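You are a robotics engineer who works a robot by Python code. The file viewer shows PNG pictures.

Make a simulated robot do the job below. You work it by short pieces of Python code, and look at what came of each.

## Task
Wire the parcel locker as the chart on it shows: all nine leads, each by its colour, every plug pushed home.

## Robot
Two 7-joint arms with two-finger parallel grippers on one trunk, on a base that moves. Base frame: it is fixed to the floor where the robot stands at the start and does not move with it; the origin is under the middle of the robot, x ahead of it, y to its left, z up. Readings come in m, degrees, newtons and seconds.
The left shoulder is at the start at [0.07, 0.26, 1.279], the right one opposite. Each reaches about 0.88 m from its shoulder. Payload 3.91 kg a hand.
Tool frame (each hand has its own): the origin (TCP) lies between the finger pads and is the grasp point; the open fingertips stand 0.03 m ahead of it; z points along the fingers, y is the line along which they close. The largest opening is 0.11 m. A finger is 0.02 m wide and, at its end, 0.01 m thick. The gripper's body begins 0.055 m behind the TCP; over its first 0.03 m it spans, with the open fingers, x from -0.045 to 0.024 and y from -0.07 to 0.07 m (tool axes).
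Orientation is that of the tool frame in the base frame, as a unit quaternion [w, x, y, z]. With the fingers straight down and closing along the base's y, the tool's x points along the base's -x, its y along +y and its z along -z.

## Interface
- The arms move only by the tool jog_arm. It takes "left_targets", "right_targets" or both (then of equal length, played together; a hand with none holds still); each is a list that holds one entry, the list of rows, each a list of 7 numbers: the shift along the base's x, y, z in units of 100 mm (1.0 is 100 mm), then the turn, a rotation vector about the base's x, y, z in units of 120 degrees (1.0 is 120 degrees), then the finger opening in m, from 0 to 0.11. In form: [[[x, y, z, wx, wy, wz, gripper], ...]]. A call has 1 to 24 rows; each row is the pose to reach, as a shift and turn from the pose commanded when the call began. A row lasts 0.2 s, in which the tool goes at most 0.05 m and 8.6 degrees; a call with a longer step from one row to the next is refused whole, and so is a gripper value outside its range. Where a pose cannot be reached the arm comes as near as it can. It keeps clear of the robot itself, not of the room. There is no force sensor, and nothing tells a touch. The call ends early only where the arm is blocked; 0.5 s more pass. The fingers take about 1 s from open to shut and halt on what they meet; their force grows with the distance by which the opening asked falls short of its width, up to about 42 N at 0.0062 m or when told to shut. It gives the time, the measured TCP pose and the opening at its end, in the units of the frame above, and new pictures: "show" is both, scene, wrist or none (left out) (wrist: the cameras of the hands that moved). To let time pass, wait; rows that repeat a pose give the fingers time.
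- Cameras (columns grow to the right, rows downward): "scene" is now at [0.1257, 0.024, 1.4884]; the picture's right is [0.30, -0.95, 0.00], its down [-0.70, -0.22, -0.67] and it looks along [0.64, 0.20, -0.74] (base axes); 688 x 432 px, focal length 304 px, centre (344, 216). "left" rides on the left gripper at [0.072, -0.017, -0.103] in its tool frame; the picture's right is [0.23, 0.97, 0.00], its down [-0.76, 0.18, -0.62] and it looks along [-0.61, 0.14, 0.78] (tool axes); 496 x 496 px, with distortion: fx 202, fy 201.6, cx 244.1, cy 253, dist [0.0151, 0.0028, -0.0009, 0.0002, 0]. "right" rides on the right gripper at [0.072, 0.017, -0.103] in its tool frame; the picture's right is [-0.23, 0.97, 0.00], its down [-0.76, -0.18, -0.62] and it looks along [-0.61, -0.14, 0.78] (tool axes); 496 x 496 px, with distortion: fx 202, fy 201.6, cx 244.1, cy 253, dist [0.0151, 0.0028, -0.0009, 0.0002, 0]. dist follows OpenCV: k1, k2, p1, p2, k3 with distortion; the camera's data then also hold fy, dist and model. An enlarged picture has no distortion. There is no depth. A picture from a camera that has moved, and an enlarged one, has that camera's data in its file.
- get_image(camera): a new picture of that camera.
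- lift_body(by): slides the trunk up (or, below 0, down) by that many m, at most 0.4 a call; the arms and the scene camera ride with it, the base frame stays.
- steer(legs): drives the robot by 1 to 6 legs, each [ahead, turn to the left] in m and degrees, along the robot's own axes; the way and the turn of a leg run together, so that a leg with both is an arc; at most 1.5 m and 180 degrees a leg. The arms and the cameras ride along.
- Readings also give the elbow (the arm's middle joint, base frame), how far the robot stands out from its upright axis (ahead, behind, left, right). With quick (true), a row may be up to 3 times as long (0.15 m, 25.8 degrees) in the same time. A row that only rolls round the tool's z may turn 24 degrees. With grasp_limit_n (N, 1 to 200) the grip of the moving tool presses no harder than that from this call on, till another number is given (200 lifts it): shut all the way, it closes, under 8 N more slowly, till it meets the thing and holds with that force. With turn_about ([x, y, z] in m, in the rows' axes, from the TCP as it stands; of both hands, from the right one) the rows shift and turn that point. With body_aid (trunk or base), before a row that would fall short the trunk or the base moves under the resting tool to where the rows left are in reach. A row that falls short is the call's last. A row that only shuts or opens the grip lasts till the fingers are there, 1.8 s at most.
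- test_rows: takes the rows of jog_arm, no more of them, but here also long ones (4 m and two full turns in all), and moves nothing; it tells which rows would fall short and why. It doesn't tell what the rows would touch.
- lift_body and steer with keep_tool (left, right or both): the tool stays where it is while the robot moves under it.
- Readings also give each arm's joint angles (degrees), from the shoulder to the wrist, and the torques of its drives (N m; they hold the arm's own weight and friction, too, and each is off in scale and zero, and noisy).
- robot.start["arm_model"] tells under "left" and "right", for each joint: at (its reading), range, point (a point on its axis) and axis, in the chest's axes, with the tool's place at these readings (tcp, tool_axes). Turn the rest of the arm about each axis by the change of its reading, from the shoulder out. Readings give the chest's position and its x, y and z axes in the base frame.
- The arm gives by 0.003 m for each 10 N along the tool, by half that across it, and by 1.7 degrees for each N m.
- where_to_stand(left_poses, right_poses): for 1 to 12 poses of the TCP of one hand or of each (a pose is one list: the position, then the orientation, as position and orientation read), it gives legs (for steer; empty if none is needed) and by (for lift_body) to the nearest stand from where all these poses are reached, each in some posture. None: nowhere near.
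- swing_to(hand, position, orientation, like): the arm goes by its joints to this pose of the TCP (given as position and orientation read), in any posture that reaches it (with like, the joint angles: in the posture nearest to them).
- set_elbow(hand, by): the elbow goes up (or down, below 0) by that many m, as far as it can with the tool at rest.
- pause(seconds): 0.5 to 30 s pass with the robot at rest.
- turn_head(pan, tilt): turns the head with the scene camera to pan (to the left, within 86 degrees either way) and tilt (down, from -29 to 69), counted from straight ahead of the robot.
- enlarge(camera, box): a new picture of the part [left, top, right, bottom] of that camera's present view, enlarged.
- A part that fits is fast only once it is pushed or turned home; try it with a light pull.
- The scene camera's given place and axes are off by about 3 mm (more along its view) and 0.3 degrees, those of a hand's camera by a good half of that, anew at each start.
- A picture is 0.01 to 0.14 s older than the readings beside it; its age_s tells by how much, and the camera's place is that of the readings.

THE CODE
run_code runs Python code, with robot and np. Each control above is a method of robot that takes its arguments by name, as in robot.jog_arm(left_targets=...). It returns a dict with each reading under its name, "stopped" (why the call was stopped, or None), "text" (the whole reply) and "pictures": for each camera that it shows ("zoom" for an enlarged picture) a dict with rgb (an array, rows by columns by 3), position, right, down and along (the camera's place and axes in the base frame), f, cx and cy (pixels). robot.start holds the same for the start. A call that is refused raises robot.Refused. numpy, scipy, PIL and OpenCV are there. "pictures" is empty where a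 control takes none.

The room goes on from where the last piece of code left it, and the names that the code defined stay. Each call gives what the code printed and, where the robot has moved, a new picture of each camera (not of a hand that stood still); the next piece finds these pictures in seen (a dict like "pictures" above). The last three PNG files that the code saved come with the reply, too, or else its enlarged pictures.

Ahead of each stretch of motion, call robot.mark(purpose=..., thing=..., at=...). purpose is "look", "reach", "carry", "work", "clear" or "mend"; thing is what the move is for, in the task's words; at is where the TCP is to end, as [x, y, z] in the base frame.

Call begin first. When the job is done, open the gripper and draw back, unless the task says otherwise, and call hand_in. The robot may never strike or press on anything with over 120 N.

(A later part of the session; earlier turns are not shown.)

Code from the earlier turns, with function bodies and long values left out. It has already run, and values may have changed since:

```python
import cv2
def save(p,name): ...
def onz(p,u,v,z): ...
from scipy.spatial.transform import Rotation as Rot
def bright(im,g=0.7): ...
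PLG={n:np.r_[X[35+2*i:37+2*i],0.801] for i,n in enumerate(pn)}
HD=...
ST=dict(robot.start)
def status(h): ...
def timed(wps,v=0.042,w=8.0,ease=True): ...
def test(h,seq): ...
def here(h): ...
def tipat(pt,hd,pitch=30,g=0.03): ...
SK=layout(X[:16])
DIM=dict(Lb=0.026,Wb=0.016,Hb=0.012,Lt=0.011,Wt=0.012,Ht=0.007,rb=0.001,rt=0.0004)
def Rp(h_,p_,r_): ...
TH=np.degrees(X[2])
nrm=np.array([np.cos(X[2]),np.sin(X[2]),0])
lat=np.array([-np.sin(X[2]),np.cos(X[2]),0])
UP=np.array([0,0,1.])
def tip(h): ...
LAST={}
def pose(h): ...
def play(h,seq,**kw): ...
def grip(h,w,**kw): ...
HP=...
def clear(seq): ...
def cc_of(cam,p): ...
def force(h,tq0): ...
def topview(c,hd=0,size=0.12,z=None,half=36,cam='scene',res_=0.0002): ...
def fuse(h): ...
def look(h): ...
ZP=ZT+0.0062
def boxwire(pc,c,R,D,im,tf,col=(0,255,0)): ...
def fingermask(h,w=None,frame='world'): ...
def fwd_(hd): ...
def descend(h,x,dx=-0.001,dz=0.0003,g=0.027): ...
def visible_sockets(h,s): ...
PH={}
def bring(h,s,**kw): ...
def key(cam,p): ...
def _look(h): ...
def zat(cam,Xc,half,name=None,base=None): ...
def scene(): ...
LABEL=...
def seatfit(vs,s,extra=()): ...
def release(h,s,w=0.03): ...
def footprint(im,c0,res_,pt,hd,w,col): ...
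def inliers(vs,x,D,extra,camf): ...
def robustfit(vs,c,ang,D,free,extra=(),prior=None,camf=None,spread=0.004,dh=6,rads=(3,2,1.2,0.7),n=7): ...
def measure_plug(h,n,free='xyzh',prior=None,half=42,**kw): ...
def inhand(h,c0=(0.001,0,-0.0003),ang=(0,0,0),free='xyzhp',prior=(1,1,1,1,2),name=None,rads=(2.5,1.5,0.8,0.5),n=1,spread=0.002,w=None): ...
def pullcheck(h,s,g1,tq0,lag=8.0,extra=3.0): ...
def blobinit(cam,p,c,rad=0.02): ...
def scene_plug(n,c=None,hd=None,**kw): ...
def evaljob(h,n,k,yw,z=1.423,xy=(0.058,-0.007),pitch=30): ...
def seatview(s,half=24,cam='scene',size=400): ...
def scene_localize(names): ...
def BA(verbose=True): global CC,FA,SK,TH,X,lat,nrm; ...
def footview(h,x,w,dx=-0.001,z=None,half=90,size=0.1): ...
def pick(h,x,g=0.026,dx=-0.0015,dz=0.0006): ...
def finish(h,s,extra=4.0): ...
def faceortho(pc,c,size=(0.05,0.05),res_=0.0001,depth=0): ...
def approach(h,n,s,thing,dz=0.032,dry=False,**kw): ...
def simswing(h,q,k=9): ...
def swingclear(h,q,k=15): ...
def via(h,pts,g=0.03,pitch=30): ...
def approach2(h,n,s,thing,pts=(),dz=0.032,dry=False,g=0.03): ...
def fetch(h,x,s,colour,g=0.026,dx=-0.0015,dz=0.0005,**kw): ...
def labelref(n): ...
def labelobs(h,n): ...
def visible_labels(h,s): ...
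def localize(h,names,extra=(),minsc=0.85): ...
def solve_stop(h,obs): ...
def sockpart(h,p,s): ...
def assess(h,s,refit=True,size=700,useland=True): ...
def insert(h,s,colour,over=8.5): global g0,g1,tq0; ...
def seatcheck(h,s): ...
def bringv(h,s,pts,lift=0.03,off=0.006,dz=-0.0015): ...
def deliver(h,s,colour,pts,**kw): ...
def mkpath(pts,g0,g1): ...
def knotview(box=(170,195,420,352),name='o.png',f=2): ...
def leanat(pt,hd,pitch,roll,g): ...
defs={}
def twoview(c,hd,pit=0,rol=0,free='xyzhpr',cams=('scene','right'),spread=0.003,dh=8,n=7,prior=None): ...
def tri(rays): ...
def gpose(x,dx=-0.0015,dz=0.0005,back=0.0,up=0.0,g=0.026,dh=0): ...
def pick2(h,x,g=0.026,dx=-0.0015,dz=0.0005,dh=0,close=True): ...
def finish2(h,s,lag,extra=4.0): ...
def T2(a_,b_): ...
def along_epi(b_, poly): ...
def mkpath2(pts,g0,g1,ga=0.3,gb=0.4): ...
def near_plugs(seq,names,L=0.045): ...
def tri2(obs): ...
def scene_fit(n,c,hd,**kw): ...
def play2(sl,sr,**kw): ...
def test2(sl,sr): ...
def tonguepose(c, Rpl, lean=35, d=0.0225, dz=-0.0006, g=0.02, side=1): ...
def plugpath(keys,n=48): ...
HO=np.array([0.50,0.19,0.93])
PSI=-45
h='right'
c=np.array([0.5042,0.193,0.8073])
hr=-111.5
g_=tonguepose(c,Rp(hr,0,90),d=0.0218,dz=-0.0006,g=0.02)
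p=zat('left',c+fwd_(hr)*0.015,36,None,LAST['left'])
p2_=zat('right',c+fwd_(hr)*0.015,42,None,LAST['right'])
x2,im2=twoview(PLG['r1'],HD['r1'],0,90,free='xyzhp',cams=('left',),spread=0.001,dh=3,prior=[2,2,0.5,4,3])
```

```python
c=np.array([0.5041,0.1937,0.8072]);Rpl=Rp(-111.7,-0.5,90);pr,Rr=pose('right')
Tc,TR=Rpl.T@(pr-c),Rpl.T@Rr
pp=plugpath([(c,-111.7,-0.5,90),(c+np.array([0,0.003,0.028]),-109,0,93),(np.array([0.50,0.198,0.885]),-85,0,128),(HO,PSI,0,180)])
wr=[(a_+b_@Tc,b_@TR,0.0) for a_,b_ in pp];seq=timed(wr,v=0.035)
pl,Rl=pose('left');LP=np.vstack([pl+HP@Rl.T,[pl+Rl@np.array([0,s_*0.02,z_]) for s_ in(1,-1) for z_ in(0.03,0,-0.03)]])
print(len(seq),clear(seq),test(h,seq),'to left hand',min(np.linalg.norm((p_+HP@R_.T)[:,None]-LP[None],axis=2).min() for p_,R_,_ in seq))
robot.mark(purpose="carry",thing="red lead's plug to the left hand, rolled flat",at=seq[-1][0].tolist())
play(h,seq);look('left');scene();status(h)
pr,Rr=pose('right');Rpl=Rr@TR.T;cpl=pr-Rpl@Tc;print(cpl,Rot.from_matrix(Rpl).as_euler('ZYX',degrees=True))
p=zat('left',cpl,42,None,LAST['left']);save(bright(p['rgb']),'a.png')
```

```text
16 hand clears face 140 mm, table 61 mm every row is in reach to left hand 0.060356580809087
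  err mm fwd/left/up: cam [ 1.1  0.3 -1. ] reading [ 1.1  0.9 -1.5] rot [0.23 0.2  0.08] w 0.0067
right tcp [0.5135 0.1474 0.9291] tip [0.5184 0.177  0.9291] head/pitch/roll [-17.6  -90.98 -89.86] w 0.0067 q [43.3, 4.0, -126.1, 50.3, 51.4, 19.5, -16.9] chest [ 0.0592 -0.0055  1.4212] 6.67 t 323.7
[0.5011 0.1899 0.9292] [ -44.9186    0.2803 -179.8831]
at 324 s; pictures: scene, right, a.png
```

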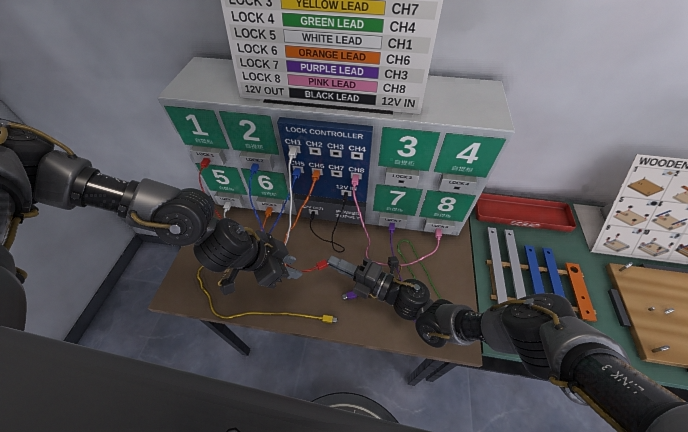

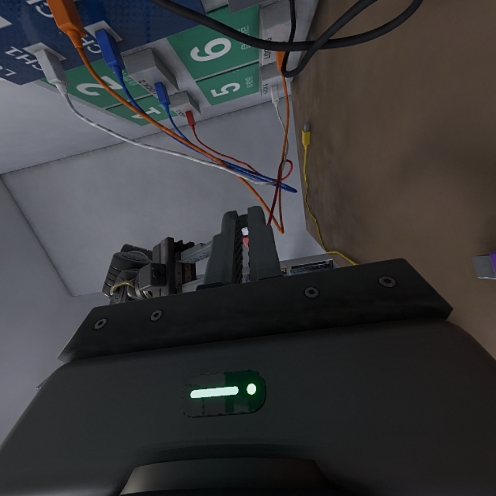

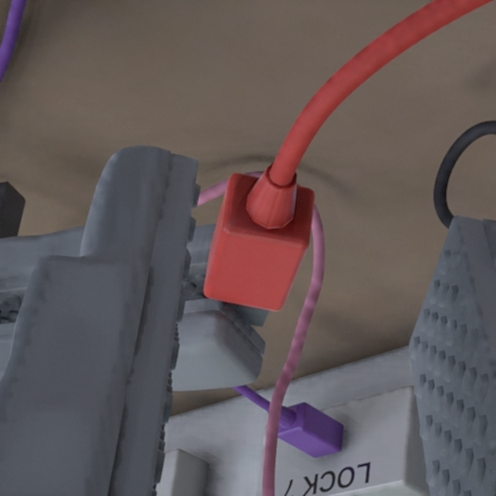

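```python
D0=DIM;DIM=dict(D0);DIM['Lt']=-0.004
x,im=twoview(cpl,-45,0,0,free='xyzhpr',cams=('left','scene'),spread=0.001,dh=2,prior=[3,3,3,3,3,1]);DIM=D0;save(im,'a.png')
h='left'
if np.linalg.norm(x[:3]-cpl)<0.004 and abs(x[3]+45)<4:
    cg=(x[:3]+cpl)/2-fwd_(x[3])*0.002+UP*0.0005;hg=x[3]
    seq=timed(mkpath([(cg-fwd_(hg)*0.012+UP*0.018,hg,30),(cg,hg,30)],0.03,0.028),v=0.022);print(len(seq),test(h,seq))
    robot.mark(purpose="reach",thing="red plug held out by the right hand",at=seq[-1][0].tolist())
    play(h,seq);look('right');scene()
    DIM=dict(D0);DIM['Lt']=-0.004
    try: xa,ima=inhand(h,(0.002,0,-0.0005),n=5,prior=(2,2,1,2,2),w=0.028);save(ima,'g.png')
    finally: DIM=D0
```

```text
[0.5004 0.1915 0.9299] [-44.5  -0.8   0.8] (np.float64(59.9), 0.64, 79, array([0.06, 0.04, 0.09, 0.21, 0.47, 0.58]))
5 every row is in reach
  err mm fwd/left/up: cam [-0.9  0.7  0.1] reading [-1.2  0.7 -0. ] rot [ 0.21 -0.21 -0.46] w 0.0279
  in hand mm [ 2.66  0.38 -1.41] ang [ 0.11 -1.48  0.  ] (np.float64(35.9), 0.25, 42, array([0.51, 0.09, 0.32, 0.25, 0.52]))
at 325 s; pictures: scene, left, a.png, g.png
```

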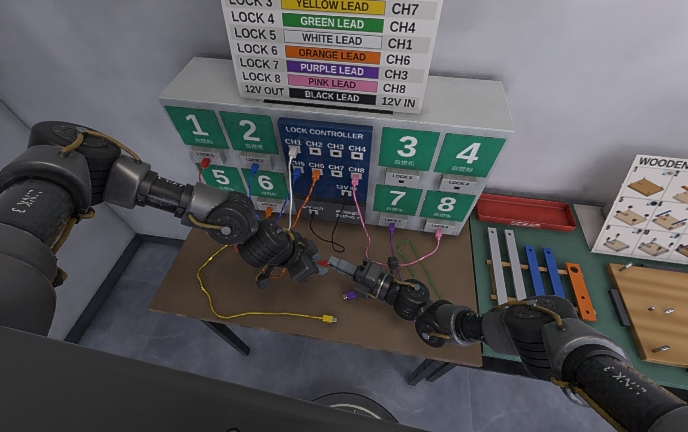

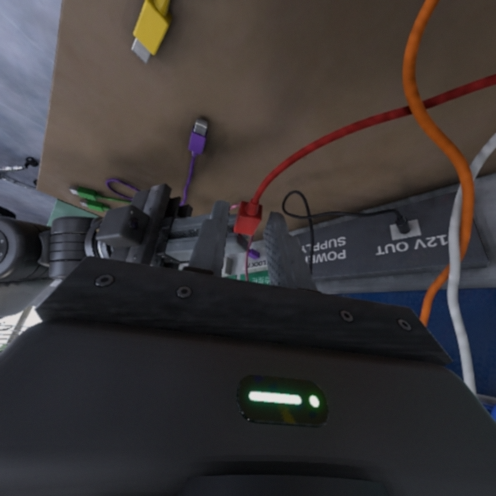

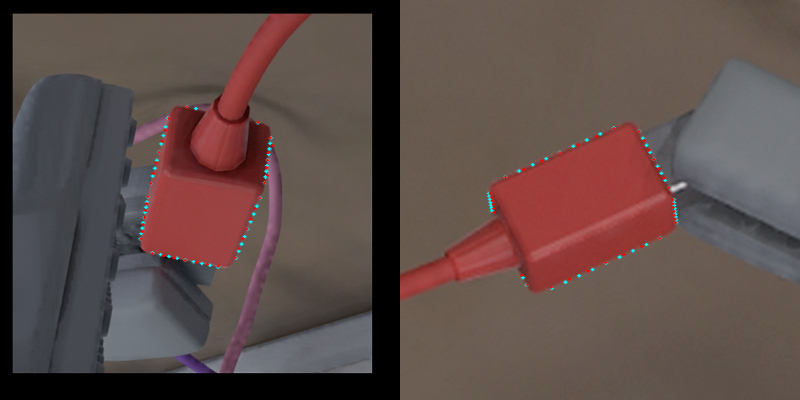

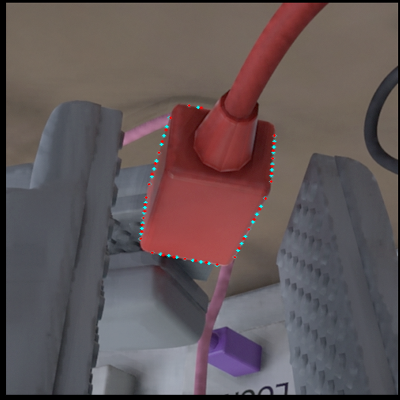

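```python
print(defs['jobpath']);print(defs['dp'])
scene_fit('y1',np.array([0.415,0.16,ZP]),-82)
z3=robot.enlarge(camera='right',box=[285,110,335,160])['pictures']['zoom'];save(bright(z3['rgb']),'b.png')
for yw in (0,6.7,14,20,26):
    out=[]
    for hh,n_,k_ in(('right','p2','C3'),('left','y1','C7'),('left','y1','L3')):
        try: out.append((hh,n_,k_,round(float(evaljob(hh,n_,k_,yw)[0]),1)))
        except Exception as e: out.append((hh,n_,k_,str(e)[:30]))
    print(yw,out)
```

```text
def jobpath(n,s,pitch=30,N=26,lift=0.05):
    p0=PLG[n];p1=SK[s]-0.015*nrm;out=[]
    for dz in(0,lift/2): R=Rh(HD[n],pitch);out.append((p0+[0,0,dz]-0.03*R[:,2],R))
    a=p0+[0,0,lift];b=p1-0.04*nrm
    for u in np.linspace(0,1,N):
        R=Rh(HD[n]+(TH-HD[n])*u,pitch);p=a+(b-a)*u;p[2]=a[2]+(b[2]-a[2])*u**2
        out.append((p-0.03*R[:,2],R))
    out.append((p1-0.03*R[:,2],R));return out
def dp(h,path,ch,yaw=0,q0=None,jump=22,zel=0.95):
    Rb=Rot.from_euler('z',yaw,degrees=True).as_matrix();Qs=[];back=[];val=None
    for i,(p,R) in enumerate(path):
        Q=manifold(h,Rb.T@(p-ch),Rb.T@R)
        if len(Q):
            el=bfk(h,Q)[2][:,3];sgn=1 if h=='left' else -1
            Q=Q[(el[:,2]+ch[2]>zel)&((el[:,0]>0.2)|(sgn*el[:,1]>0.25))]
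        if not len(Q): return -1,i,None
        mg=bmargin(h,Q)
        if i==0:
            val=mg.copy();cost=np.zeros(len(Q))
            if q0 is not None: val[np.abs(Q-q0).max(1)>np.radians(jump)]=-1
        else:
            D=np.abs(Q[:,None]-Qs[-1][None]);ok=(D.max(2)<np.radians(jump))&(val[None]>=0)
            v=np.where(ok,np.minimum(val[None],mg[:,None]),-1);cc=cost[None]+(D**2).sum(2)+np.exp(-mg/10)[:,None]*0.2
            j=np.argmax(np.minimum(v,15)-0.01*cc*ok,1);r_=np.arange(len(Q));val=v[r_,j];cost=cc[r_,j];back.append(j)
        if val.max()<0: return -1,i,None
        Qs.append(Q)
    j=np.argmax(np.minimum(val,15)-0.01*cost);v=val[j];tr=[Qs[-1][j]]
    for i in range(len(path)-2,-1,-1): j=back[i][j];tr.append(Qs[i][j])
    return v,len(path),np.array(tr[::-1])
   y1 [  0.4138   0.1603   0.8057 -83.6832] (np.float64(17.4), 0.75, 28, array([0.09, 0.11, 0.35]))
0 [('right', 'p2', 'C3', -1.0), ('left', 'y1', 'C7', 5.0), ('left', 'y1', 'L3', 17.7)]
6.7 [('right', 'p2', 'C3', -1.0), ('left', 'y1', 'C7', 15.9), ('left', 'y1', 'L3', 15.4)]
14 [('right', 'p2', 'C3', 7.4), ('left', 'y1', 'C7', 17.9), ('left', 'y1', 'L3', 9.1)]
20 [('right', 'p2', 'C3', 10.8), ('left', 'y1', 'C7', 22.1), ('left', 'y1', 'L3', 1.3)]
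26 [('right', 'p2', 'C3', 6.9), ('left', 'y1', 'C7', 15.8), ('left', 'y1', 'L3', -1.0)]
at 325 s; pictures: b.png
```

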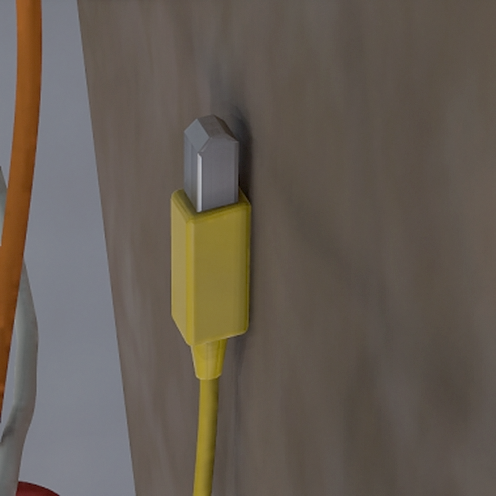

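```python
h='left';p0_,R0_=pose(h);d_=fwd_(hg)*0.001+np.cross(UP,fwd_(hg))*0.0004-UP*0.0012
play(h,[(p0_+d_,R0_,0.022),(p0_+d_,R0_,0.0)])
print(ST['left_gripper_width'])
if 0.0135<ST['left_gripper_width']<0.0158:
    robot.mark(purpose="clear",thing="red plug's tongue (right hand lets go)",at=pose('right')[0].tolist())
    grip('right',0.024);look('left')
    xb,imb=inhand(h,(0.0017,0,-0.0003),(0,-1,0),free='xyzhp',prior=(0.7,0.4,1,0.6,3));PH[h]=xb;save(imb,'g.png')
scene()
```

```text
err mm fwd/left/up: cam [ 0.2 -0.5 -0.1] reading [0.7 0.  0.1] rot [0.05 0.02 0.12] w 0.0147
0.0147
  w 0.0236 t 326.9
  in hand mm [ 0.96 -0.01  0.36] ang [ 0.35 -0.08  0.  ] (np.float64(14.8), 0.51, 21, array([1.29, 0.28, 0.83, 0.29, 0.64]))
at 327 s; pictures: scene, right, left, g.png
```

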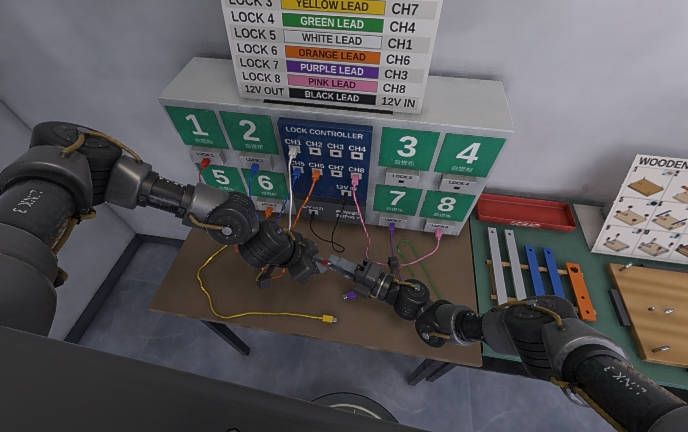

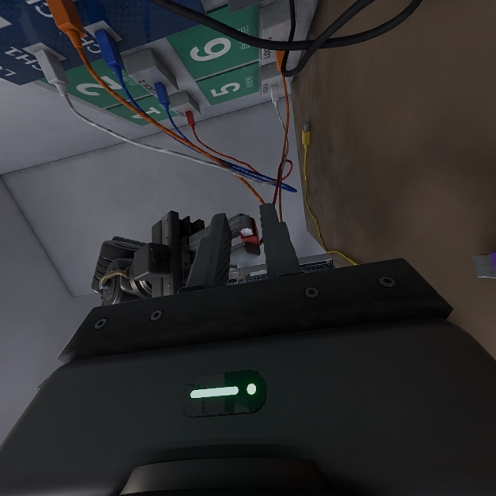

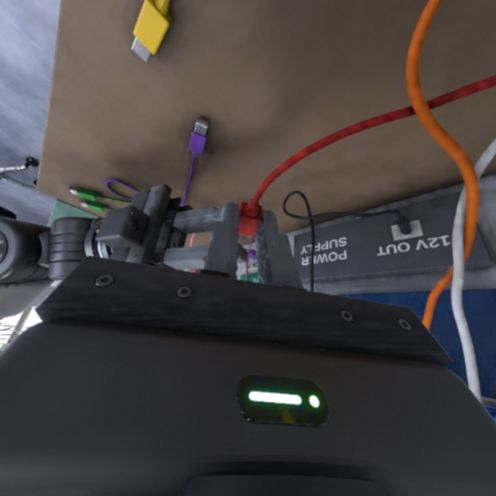

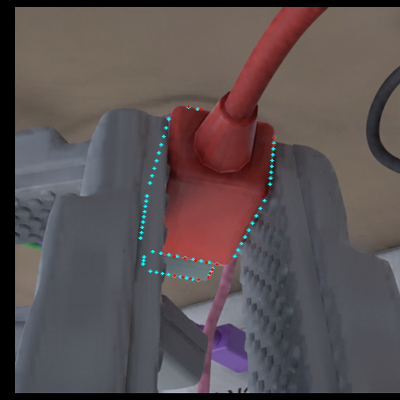

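```python
from scipy.spatial.transform import Slerp
pr,Rr=pose('right');back=(pr-0.03*Rr[:,2],Rr,0.026);endr=tipat(np.array([0.52,-0.06,0.90]),90,30,0.03)
mid=((back[0]+endr[0])/2+np.array([0,0,0.012]),Slerp([0,1],Rot.from_matrix([Rr,endr[1]]))(0.45).as_matrix(),0.03)
sr=timed([here('right'),back,mid,endr]);print(len(sr),clear(sr),test('right',sr))
h='left';b_=SK['C2']-0.0455*nrm-0.006*lat-0.0015*UP
wl=mkpath([(np.array([0.515,0.20,0.99]),-27,25),(np.array([0.565,0.235,1.085]),-3,24),(b_,TH,30)],0,0)
sl=[here('left')]*2+timed(wl);print(len(sl),clear(sl),test('left',sl+[tipat(SK['C2']-0.004*nrm,TH)]),near_plugs(sl,['C1','C5','C6','C8']));print(test2(sl,sr))
```

```text
15 hand clears face 145 mm, table 59 mm every row is in reach
12 hand clears face 49 mm, table 183 mm every row is in reach {'C1': 88, 'C5': 120, 'C6': 110, 'C8': 148}
every row is in reach
at 327 s; pictures: scene
```

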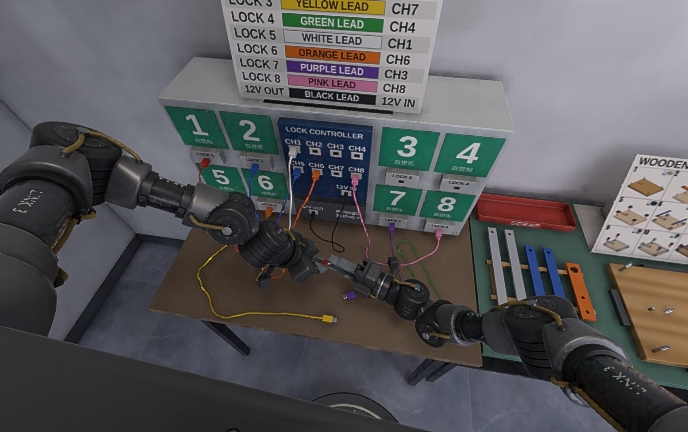

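```python
sl=[here('left')]+sl
robot.mark(purpose="carry",thing=f"red lead to {LABEL['C2']}",at=sl[-1][0].tolist())
play2(sl,sr);status('left');status('right');g_,im=assess('left','C2',size=800);save(im,'o.png');scene()
```

```text
left err mm [ 0.5 -0.2 -0.2] rot [-0.18  0.38  0.22] w 0.0147
   right err mm [-1.1  0.4  0.6] rot [-0.01 -0.1   0.35] w 0.03
left tcp [0.6422 0.2581 1.1386] tip [0.6568 0.2604 1.1125] head/pitch/roll [ 9.33 29.6  -0.11] w 0.0147 q [97.5, 26.1, -111.6, 102.4, -64.3, -26.3, 166.8] chest [ 0.0593 -0.0055  1.4217] 6.67 t 330.3
right tcp [ 0.5189 -0.0746  0.9266] tip [ 0.5189 -0.0596  0.9006] head/pitch/roll [90.35 29.99 -0.1 ] w 0.03 q [70.8, 31.8, -119.2, 98.5, -24.2, -9.3, 62.2] chest [ 0.0593 -0.0055  1.4217] 6.67 t 330.3
  in hand mm [ 0.96 -0.05  0.24] ang [0.05 0.02 0.  ] (np.float64(14.8), 0.36, 20, array([0.06, 0.14, 0.22, 0.42]))
   left C3 score 0.96 left/up [-0.5  -1.45] size [13.1   8.93]
   left C4 score 0.95 left/up [-0.4  -1.37] size [13.23  9.  ]
   left C7 score 0.96 left/up [-0.6  -1.37] size [13.1   8.92]
  stop offset [-0.01  0.49  1.29  0.17 -0.12 -0.08] res [-0.1 -0.4  0.7 -0.  -0.6  0.2]
   socket C2 edges {'L': -0.08, 'T': -0.12, 'B': -0.2}
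  stop offset [-0.17  0.52  1.43  0.38 -0.08 -0.17] res [ 0.1 -0.1  0.5  0.2 -0.4  0.2 -0.2 -0.5]
  shoulder gap 31.9 | tip left -6.14 up -0.72 mm | yaw/pitch/roll [ 0.27  0.41 -0.09] torques [23.18, -0.72, 8.18, -1.42, 0.39, -0.36, 0.14]
at 330 s; pictures: scene, right, left, o.png
```

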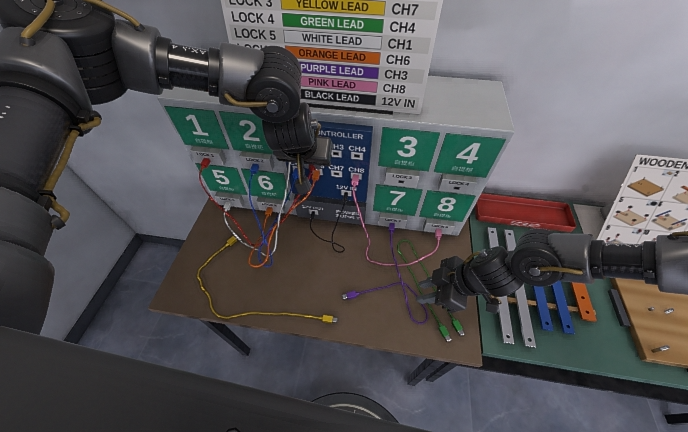

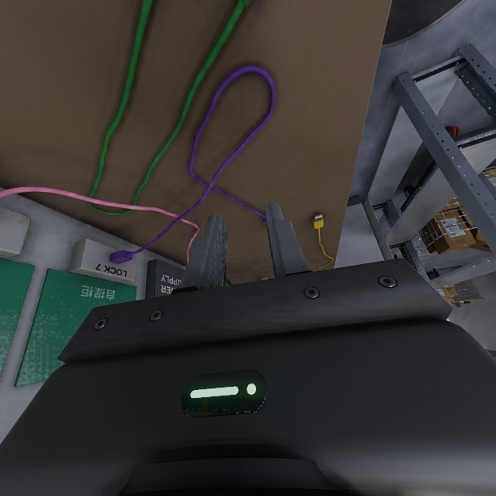

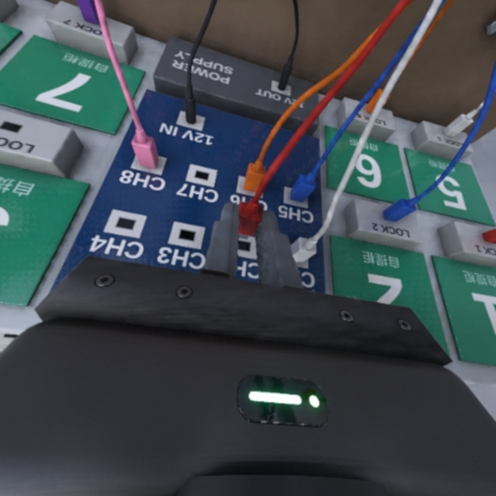

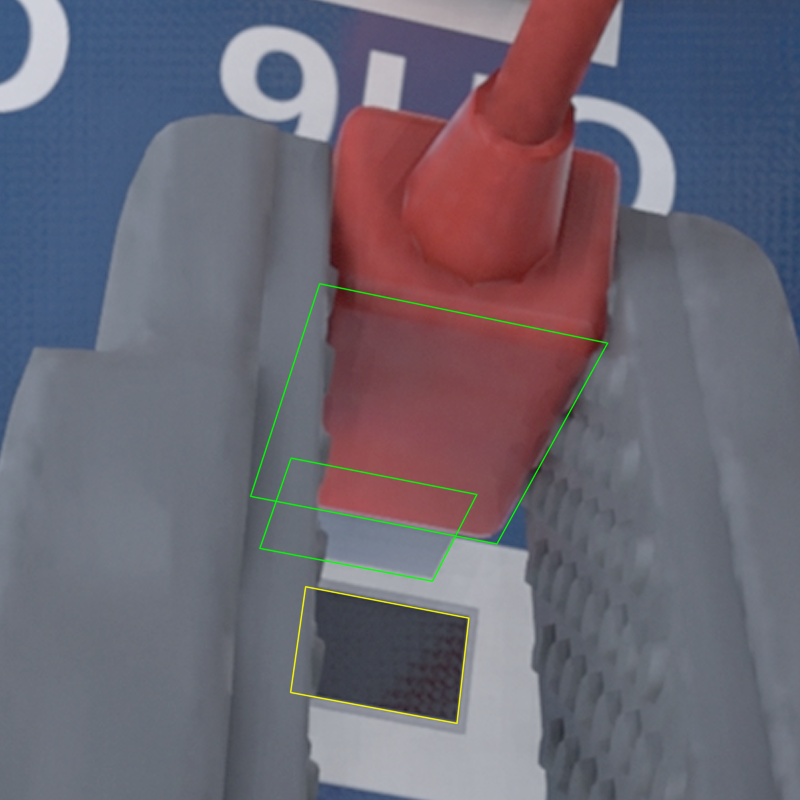

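```python
h='left';ok=insert(h,'C2','red');print(ok);status(h)
```

```text
err mm fwd/left/up: cam [ 0.1 -1.  -1.3] reading [ 0.8 -0.9 -1.9] rot [ 0.01 -0.03  0.25] w 0.0147
  in hand mm [ 0.96 -0.06  0.21] ang [ 0.   -0.33  0.  ] (np.float64(15.5), 0.22, 20, array([0.06, 0.08, 0.18, 0.29]))
   left C3 score 0.95 left/up [-0.57 -0.13] size [13.25  9.  ]
   left C4 score 0.94 left/up [-0.82 -0.05] size [13.3   9.06]
   left C7 score 0.95 left/up [-0.63 -0.48] size [13.19  8.98]
  stop offset [ 0.75  0.49 -0.33  0.17 -0.12  0.03] res [ 0.  -0.2  0.1  0.2 -0.2 -0.1]
   socket C2 edges {'L': 0.07, 'T': -0.02}
  stop offset [ 0.85  0.46 -0.37  0.24 -0.05  0.  ] res [-0.2 -0.2  0.1  0.1 -0.4  0.1  0.3 -0.1]
  shoulder gap 17.0 | tip left -0.66 up -1.19 mm | yaw/pitch/roll [ 0.22 -0.37  0.02] torques [23.29, -0.27, 7.86, -1.03, 0.45, -0.6, 0.11]
  moved fwd/left/up [18.3  1.2  1.4] asked (25.52, np.float64(0.66), 0.59) w 0.0147 
   left C3 score 0.94 left/up [ 1.02 -0.21] size [13.28  9.01]
   left C4 score 0.94 left/up [ 0.86 -0.16] size [13.33  9.05]
   left C7 score 0.95 left/up [ 1.1  -0.52] size [13.15  8.97]
  stop offset [ 0.91 -1.07 -0.26 -0.15 -0.09 -0.18] res [-0.2 -0.2  0.3 -0.   0.1  0.1]
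  shoulder gap -0.5 | tip left -0.14 up -0.06 mm | yaw/pitch/roll [0.24 0.38 0.17] torques [29.21, 0.79, 10.66, -5.31, 2.1, -3.0, 0.06]
force [13.4 -0.5  3.1]
True
left tcp [0.6729 0.2696 1.14  ] tip [0.6873 0.2721 1.1138] head/pitch/roll [ 9.35 29.29  0.18] w 0.0147 q [97.0, 25.2, -111.8, 93.5, -60.9, -22.4, 159.0] chest [ 0.0566 -0.0059  1.4206] 6.68 t 333.6
at 334 s; pictures: scene, left, o.png
```

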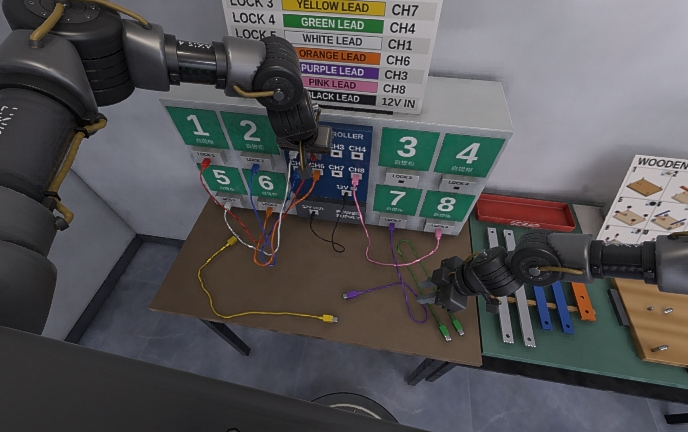

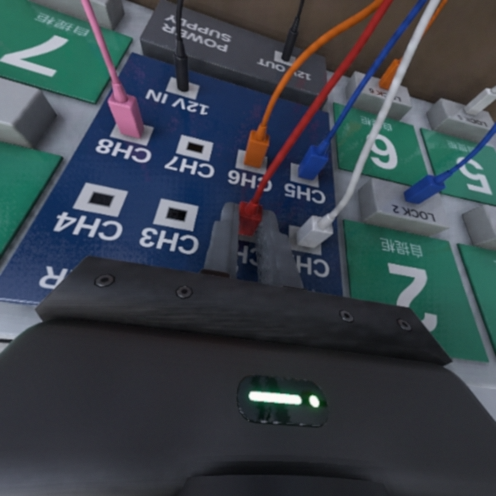

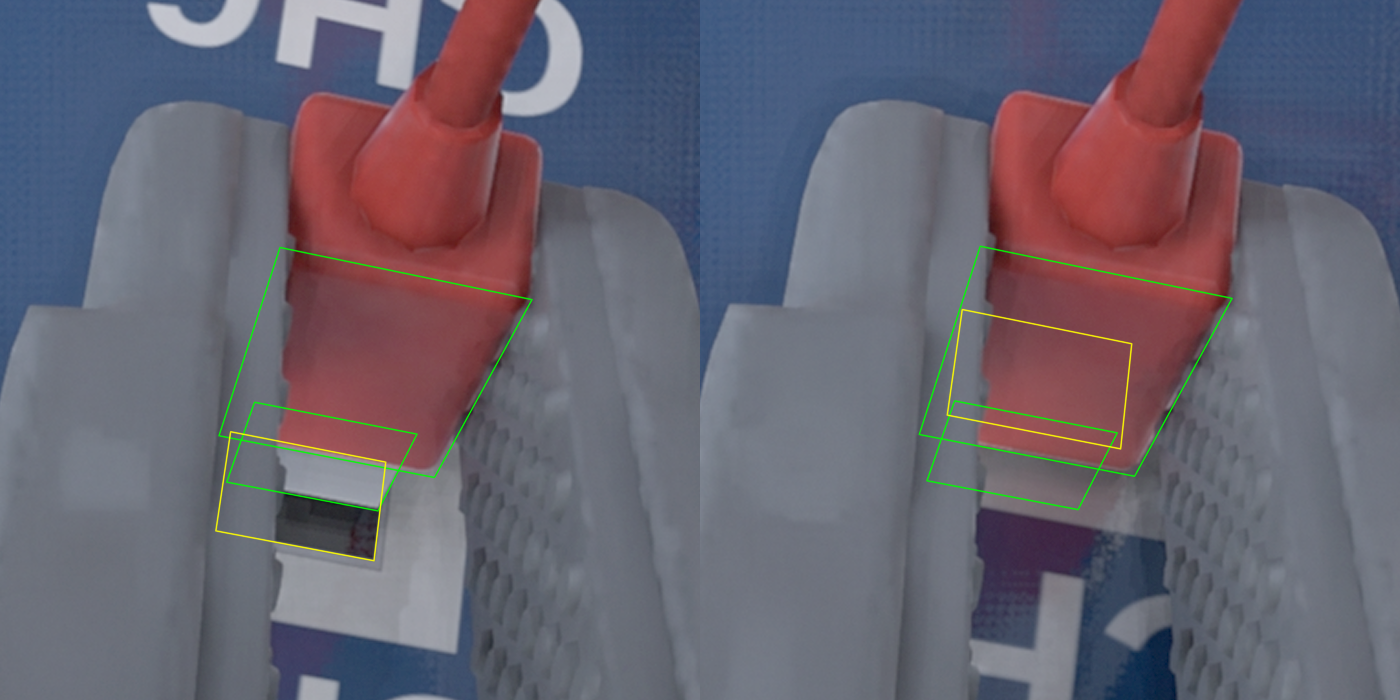

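```python
ok=finish(h,'C2')
if ok:
    save(seatcheck(h,'C2'),'o.png');knotview((150,170,390,340),'a.png')
    p,im=topview(np.array([0.53,0.52]),0,size=0.16,half=40);save(im,'c.png')
```

```text
moved fwd/left/up [-1.1 -1.1 -0.5] asked (np.float64(-12.040909562862172), 0, 0.6) w 0.0147 
   left C3 score 0.95 left/up [-0.97 -0.4 ] size [13.25  8.99]
   left C4 score 0.95 left/up [-1.03 -0.39] size [13.3   9.01]
   left C7 score 0.96 left/up [-0.94 -0.41] size [13.19  8.93]
  stop offset [-0.05  0.91  0.31 -0.01 -0.1   0.17] res [-0.1 -0.1 -0.2 -0.   0.1  0.1]
  shoulder gap -0.5 | tip left -0.15 up 0.07 mm | yaw/pitch/roll [ 0.21 -0.76  0.14] torques [23.87, -1.41, 8.92, 0.67, 0.79, 0.25, 0.04]
force [-5.3 -1.6  3.7]
holds True
  w 0.0295 t 335.5
   left C3 score 0.95 left/up [0.42 0.59] size [13.23  8.99]
   left C4 score 0.94 left/up [0.32 0.7 ] size [13.21  9.01]
   left C7 score 0.96 left/up [0.38 0.43] size [13.18  8.95]
  stop offset [ 0.52 -0.42 -0.84  0.1   0.2  -0.21] res [ 0.  -0.2  0.3  0.3 -0.2  0. ]
   left C3 score 0.95 left/up [0.42 0.59] size [13.23  8.99]
   left C4 score 0.94 left/up [0.32 0.7 ] size [13.22  9.01]
   left C7 score 0.95 left/up [0.38 0.43] size [13.17  8.95]
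  stop offset [ 0.52 -0.42 -0.84  0.09  0.2  -0.21] res [ 0.  -0.2  0.3  0.3 -0.2  0. ]
  seat of C2 if on axis: gap -0.18 left -0.17 (0.51, 40, array([0.1 , 0.04, 0.01]))
at 335 s; pictures: scene, left, o.png, a.png, c.png
```

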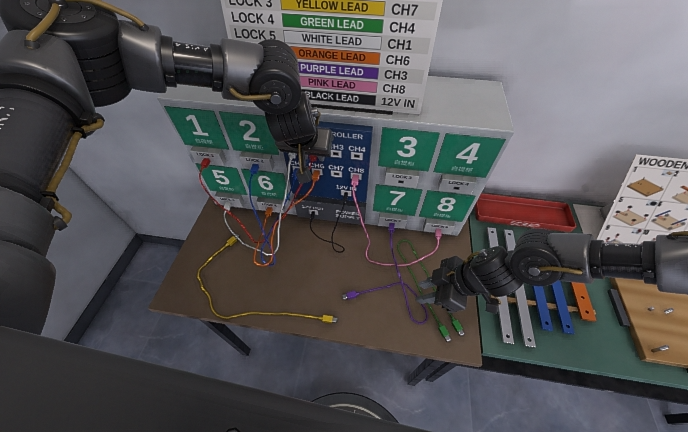

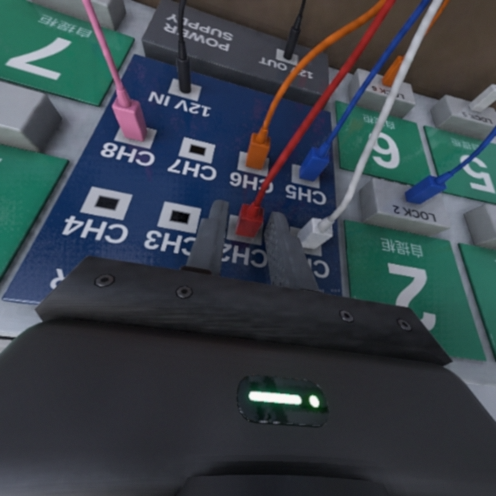

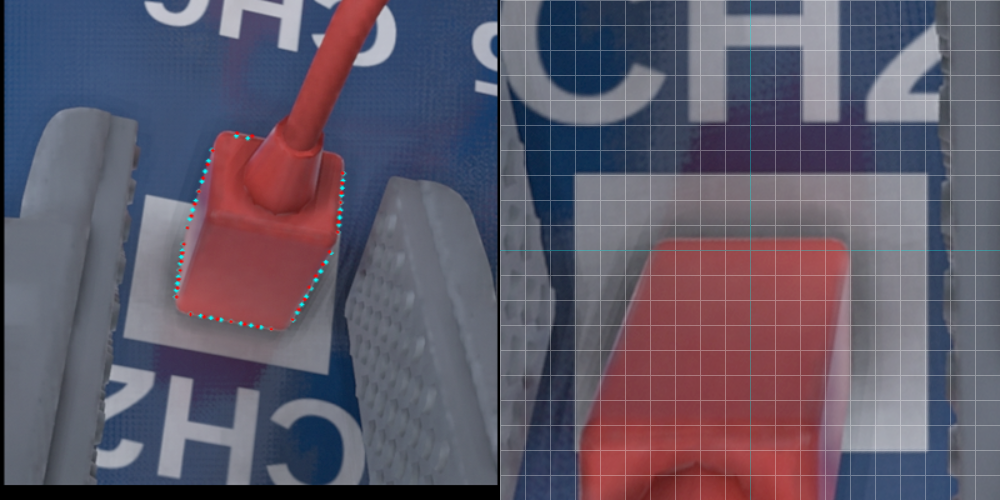

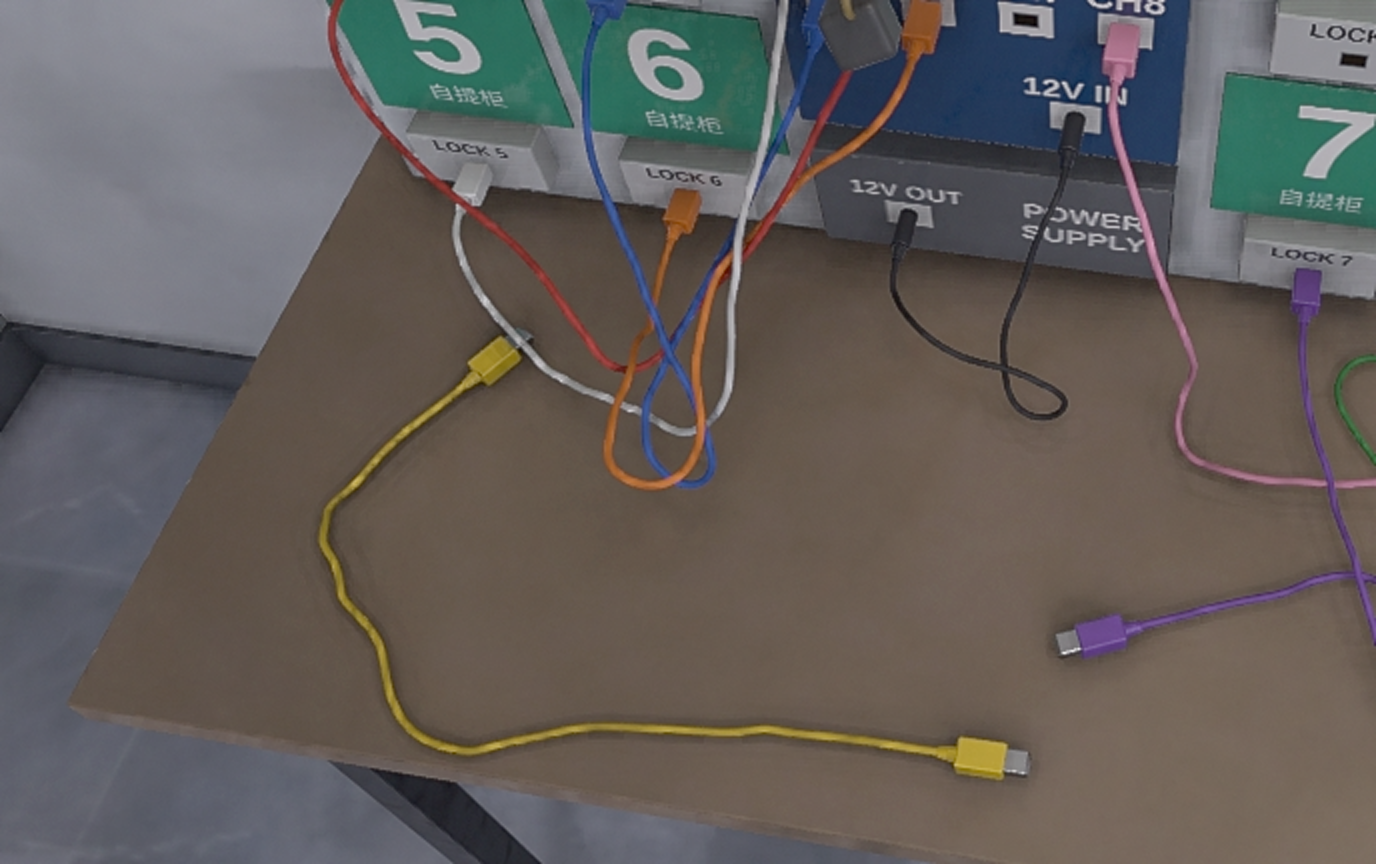

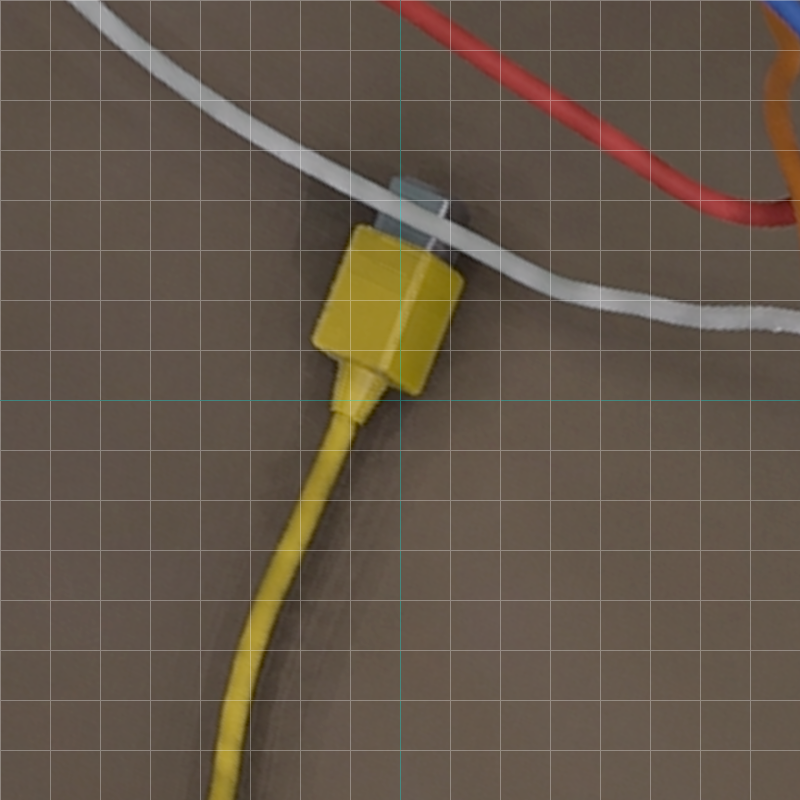

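```python
x,im=twoview([0.548,0.522,ZP],-22,0,0,free='xyh',cams=('scene',),spread=0.0015,dh=4)
x9,im9=twoview([0.548,0.522,0.8075],-22,0,90,free='xyh',cams=('scene',),spread=0.0015,dh=4)
xr,imr=twoview(x[:3],x[3],0,0,free='xyhr',cams=('scene',),spread=0.001,dh=2,prior=[3,3,4,20]);save(np.hstack([im,im9,imr]),'a.png')
PLG['y2']=x[:3].copy();HD['y2']=x[3];hy=x[3]
pre=PLG['y2']+UP*0.028-fwd_(hy)*0.012
t0=tip(h)
w=mkpath([(t0-0.03*nrm+0.025*UP,TH,29),(np.array([0.56,0.30,1.11]),0,23),(np.array([0.48,0.44,0.98]),-12,24),(pre-fwd_(hy)*0.04+UP*0.035,hy,30),(pre,hy,30)],0.03,0.03);seq=timed(w)
w2=[tipat(PLG['y2'],hy),tipat(np.array([0.50,0.53,0.85]),hy),tipat(np.array([0.45,0.42,0.94]),-15,24),tipat(np.array([0.5,0.27,1.01]),-5,24),tipat(np.array([0.58,0.2,1.04]),5,28),tipat(SK['C7']-0.045*nrm,TH),tipat(SK['C7']-0.004*nrm,TH)]
print(len(seq),clear(seq),near_plugs(seq,['C1','C2','L1','L2','L5']),test(h,timed(w+w2[:1])),'|',test(h,timed(w+w2)))
```

```text
[0.5475 0.5219 0.8057] [-21.4   0.    0. ] (np.float64(44.7), 0.26, 52, array([0.05, 0.05, 0.3 ]))
   [0.5465 0.5206 0.8075] [-19.2   0.   90. ] (np.float64(26.4), 1.52, 48, array([0.09, 0.12, 0.47]))
   [0.5475 0.5219 0.8057] [-21.4   0.    2.9] (np.float64(44.6), 0.21, 52, array([0.05, 0.05, 0.29, 3.04]))
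15 hand clears face 33 mm, table 88 mm {'C1': 93, 'C2': 113, 'L1': 102, 'L2': 147, 'L5': 94} every row is in reach | every row is in reach
at 335 s; pictures: scene, a.png
```

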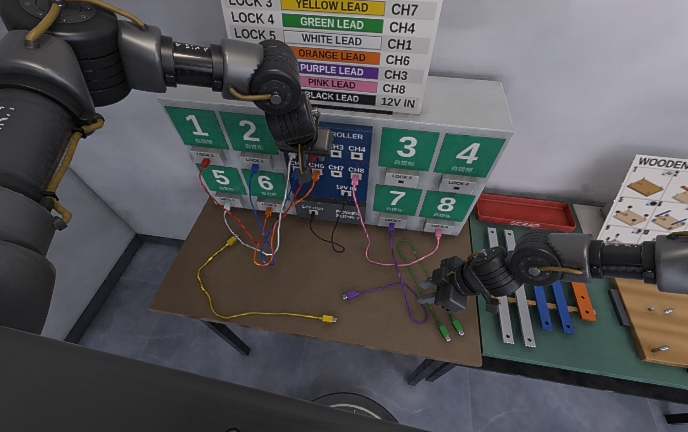

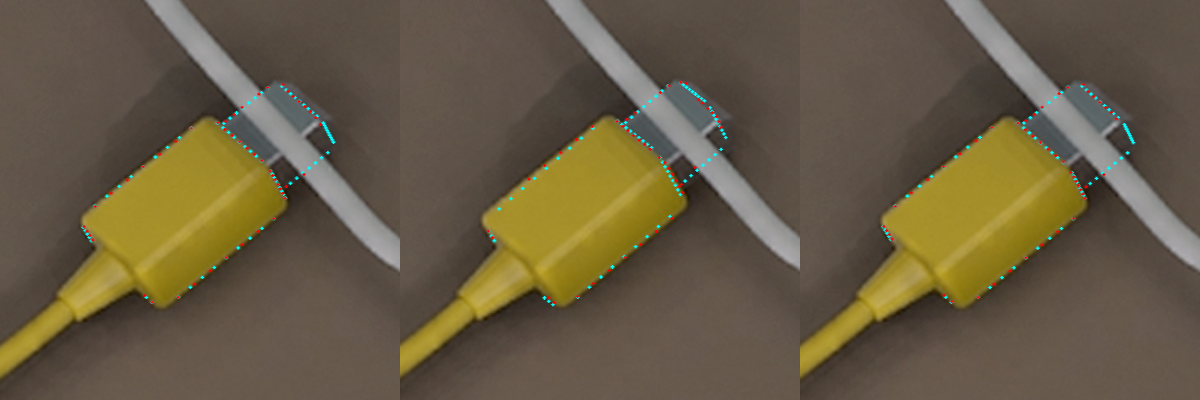

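```python
a=cc_of('scene',LAST['scene'])
for nm,uv in(('orange bottom',(263,266)),('white over tongue',(241,237)),('white low',(268,256))):
    print(nm,[onz(a,*uv,z_).round(3) for z_ in(0.82,0.87,0.92)])
w=mkpath([(t0-0.03*nrm+0.025*UP,TH,29),(np.array([0.555,0.31,1.11]),0,23),(np.array([0.475,0.47,0.99]),-12,24),(pre-fwd_(hy)*0.04+UP*0.03,hy,30),(pre,hy,30)],0.03,0.028);seq=timed(w)
t_=test(h,seq);print(len(seq),clear(seq),t_)
if 'every row' in t_:
    robot.mark(purpose="reach",thing="yellow lead",at=tipat(PLG['y2'],hy)[0].tolist())
    play(h,seq);status(h);x,im=measure_plug(h,'y2');save(np.hstack([cv2.resize(im,(600,600)),footview(h,x,0.024)]),'o.png');scene()
```

```text
orange bottom [array([0.494, 0.382, 0.82 ]), array([0.475, 0.359, 0.87 ]), array([0.455, 0.337, 0.92 ])]
white over tongue [array([0.563, 0.494, 0.82 ]), array([0.539, 0.465, 0.87 ]), array([0.515, 0.435, 0.92 ])]
white low [array([0.529, 0.383, 0.82 ]), array([0.507, 0.361, 0.87 ]), array([0.485, 0.338, 0.92 ])]
16 hand clears face 32 mm, table 88 mm every row is in reach
  err mm fwd/left/up: cam [-1.6 -1.  -0.6] reading [-1.2 -0.7 -0.7] rot [-0.11  0.09  0.12] w 0.0289
left tcp [0.5206 0.5314 0.8591] tip [0.5345 0.5259 0.8331] head/pitch/roll [-21.32  29.91  -0.11] w 0.0289 q [59.5, 53.8, -120.3, 68.5, -2.8, 4.3, 83.7] chest [ 0.0594 -0.0048  1.4236] 6.67 t 339.1
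   y2 at [0.5477 0.5211 0.8067] shift mm [ 0.1 -0.8  1. ] ang [-21.5   0.    0. ] (np.float64(46.9), 0.13, 56, array([0.4 , 0.1 , 0.26, 0.14]))
at 339 s; pictures: scene, left, o.png
```

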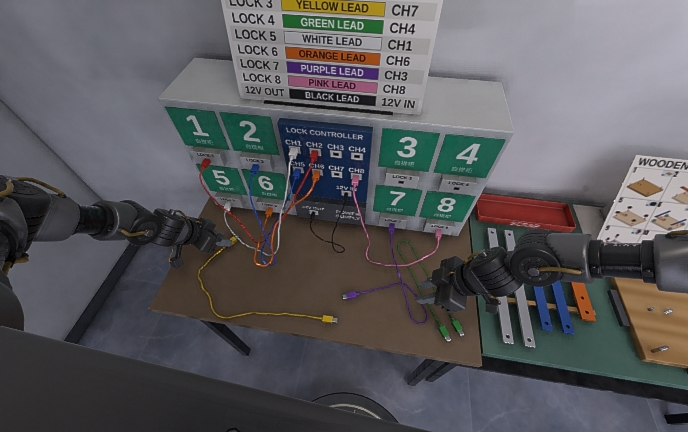

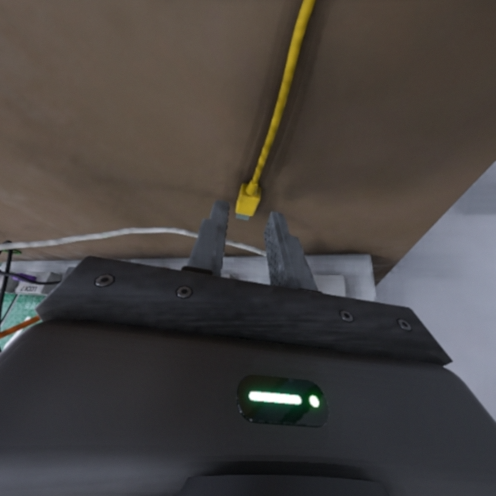

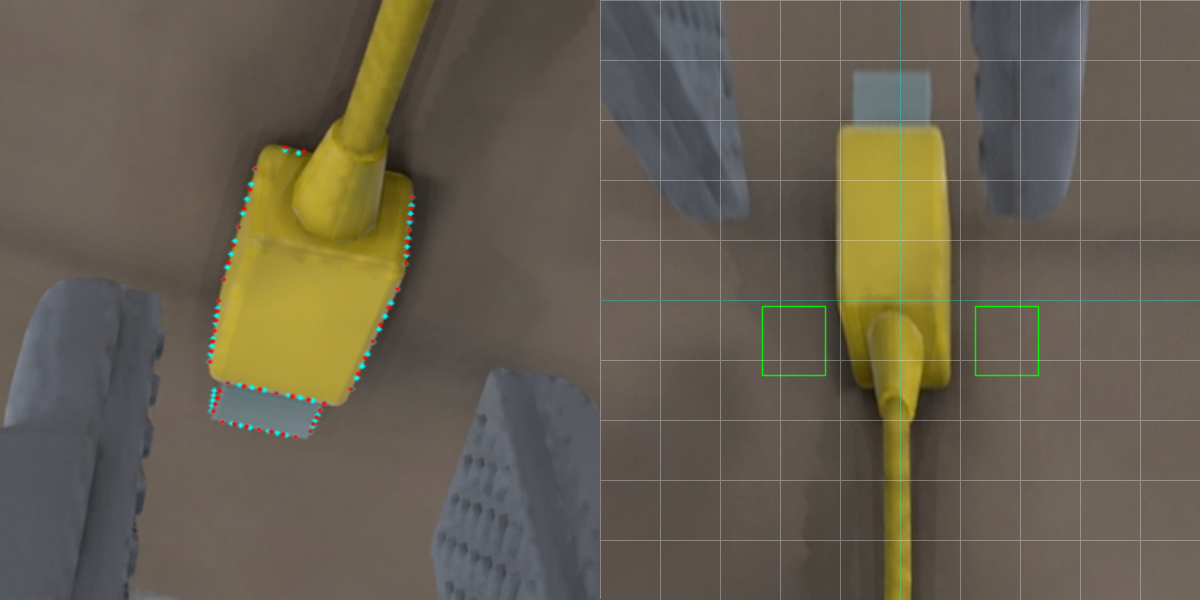

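```python
ok=pick(h,x);print(ok)
if ok:
    t0=tip(h);b_=SK['C7']-0.0455*nrm-0.006*lat-0.0015*UP
    w=mkpath([(t0+np.array([-0.012,0.004,0.035]),hy,30),(np.array([0.495,0.50,0.94]),-18,26),(np.array([0.485,0.38,1.02]),-10,22),(np.array([0.53,0.245,1.045]),-2,24),(np.array([0.60,0.205,1.045]),6,28),(b_,TH,30)],0,0);seq=timed(w)
    t_=test(h,seq+[tipat(SK['C7']-0.004*nrm,TH)]);print(len(seq),clear(seq),near_plugs(seq,['C2','C6','C8','L1','L2']),t_)
    if 'every row' in t_:
        robot.mark(purpose="carry",thing=f"yellow lead to {LABEL['C7']}",at=seq[-1][0].tolist())
        play(h,seq);status(h);g_,im=assess(h,'C7',size=800);save(im,'o.png')
scene()
```

```text
err mm fwd/left/up: cam [-0.4  1.8 -1.1] reading [ 0.3  1.7 -1.4] rot [-0.16  0.18  0.08] w 0.0258
  in hand mm [ 2.16 -0.88 -1.37] ang [-0.17 -0.16  0.  ] (np.float64(46.4), 0.21, 55, array([0.4 , 0.06, 0.24, 0.14, 0.33]))
  w 0.0146 t 341.2
  in hand mm [ 2.16  0.17 -1.72] ang [-0.01  0.34  0.  ] (np.float64(14.0), 0.04, 19, array([0.06, 0.08, 0.2 , 0.28]))
True
16 hand clears face 49 mm, table 80 mm {'C2': 28, 'C6': 88, 'C8': 91, 'L1': 87, 'L2': 142} every row is in reach
  err mm fwd/left/up: cam [-0.3 -1.3 -0.2] reading [ 0.1 -1.9 -0.3] rot [ 0.   -0.03 -0.15] w 0.0146
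left tcp [0.6498 0.2055 1.0685] tip [0.6646 0.2078 1.0426] head/pitch/roll [ 8.95 30.03  0.  ] w 0.0146 q [82.0, 20.0, -100.4, 92.3, -67.5, -36.8, 160.6] chest [ 0.059  -0.0052  1.4216] 6.67 t 345.0
  in hand mm [ 2.16  0.12 -1.82] ang [-0.1   0.76  0.  ] (np.float64(13.9), 0.14, 18, array([0.06, 0.12, 0.19, 0.43]))
   left L3 score 0.97 left/up [ 0.17 -0.26] size [13.07  9.04]
   label C5 score 0.98 [ 1.3 -0.4]
   label L2 score 0.87 [ 1.9 -0.3]
  stop offset [ 0.83 -0.57 -0.    0.17 -0.06 -0.31] res [-0.   0.2 -0.1 -0.6  0.1  0.3]
   socket C7 edges {'L': 0.18, 'T': 0.06, 'B': -0.03}
  stop offset [ 0.86 -0.73 -0.02  0.25 -0.08  0.02] res [-0.3  0.2 -0.5 -0.7  0.1  0.2  0.6  0.1]
  shoulder gap 30.4 | tip left -7.64 up -3.65 mm | yaw/pitch/roll [-0.25  0.72  0.02] torques [23.58, 0.45, 8.32, 0.81, 0.52, -0.54, 0.11]
at 345 s; pictures: scene, left, g.png, o.png
```

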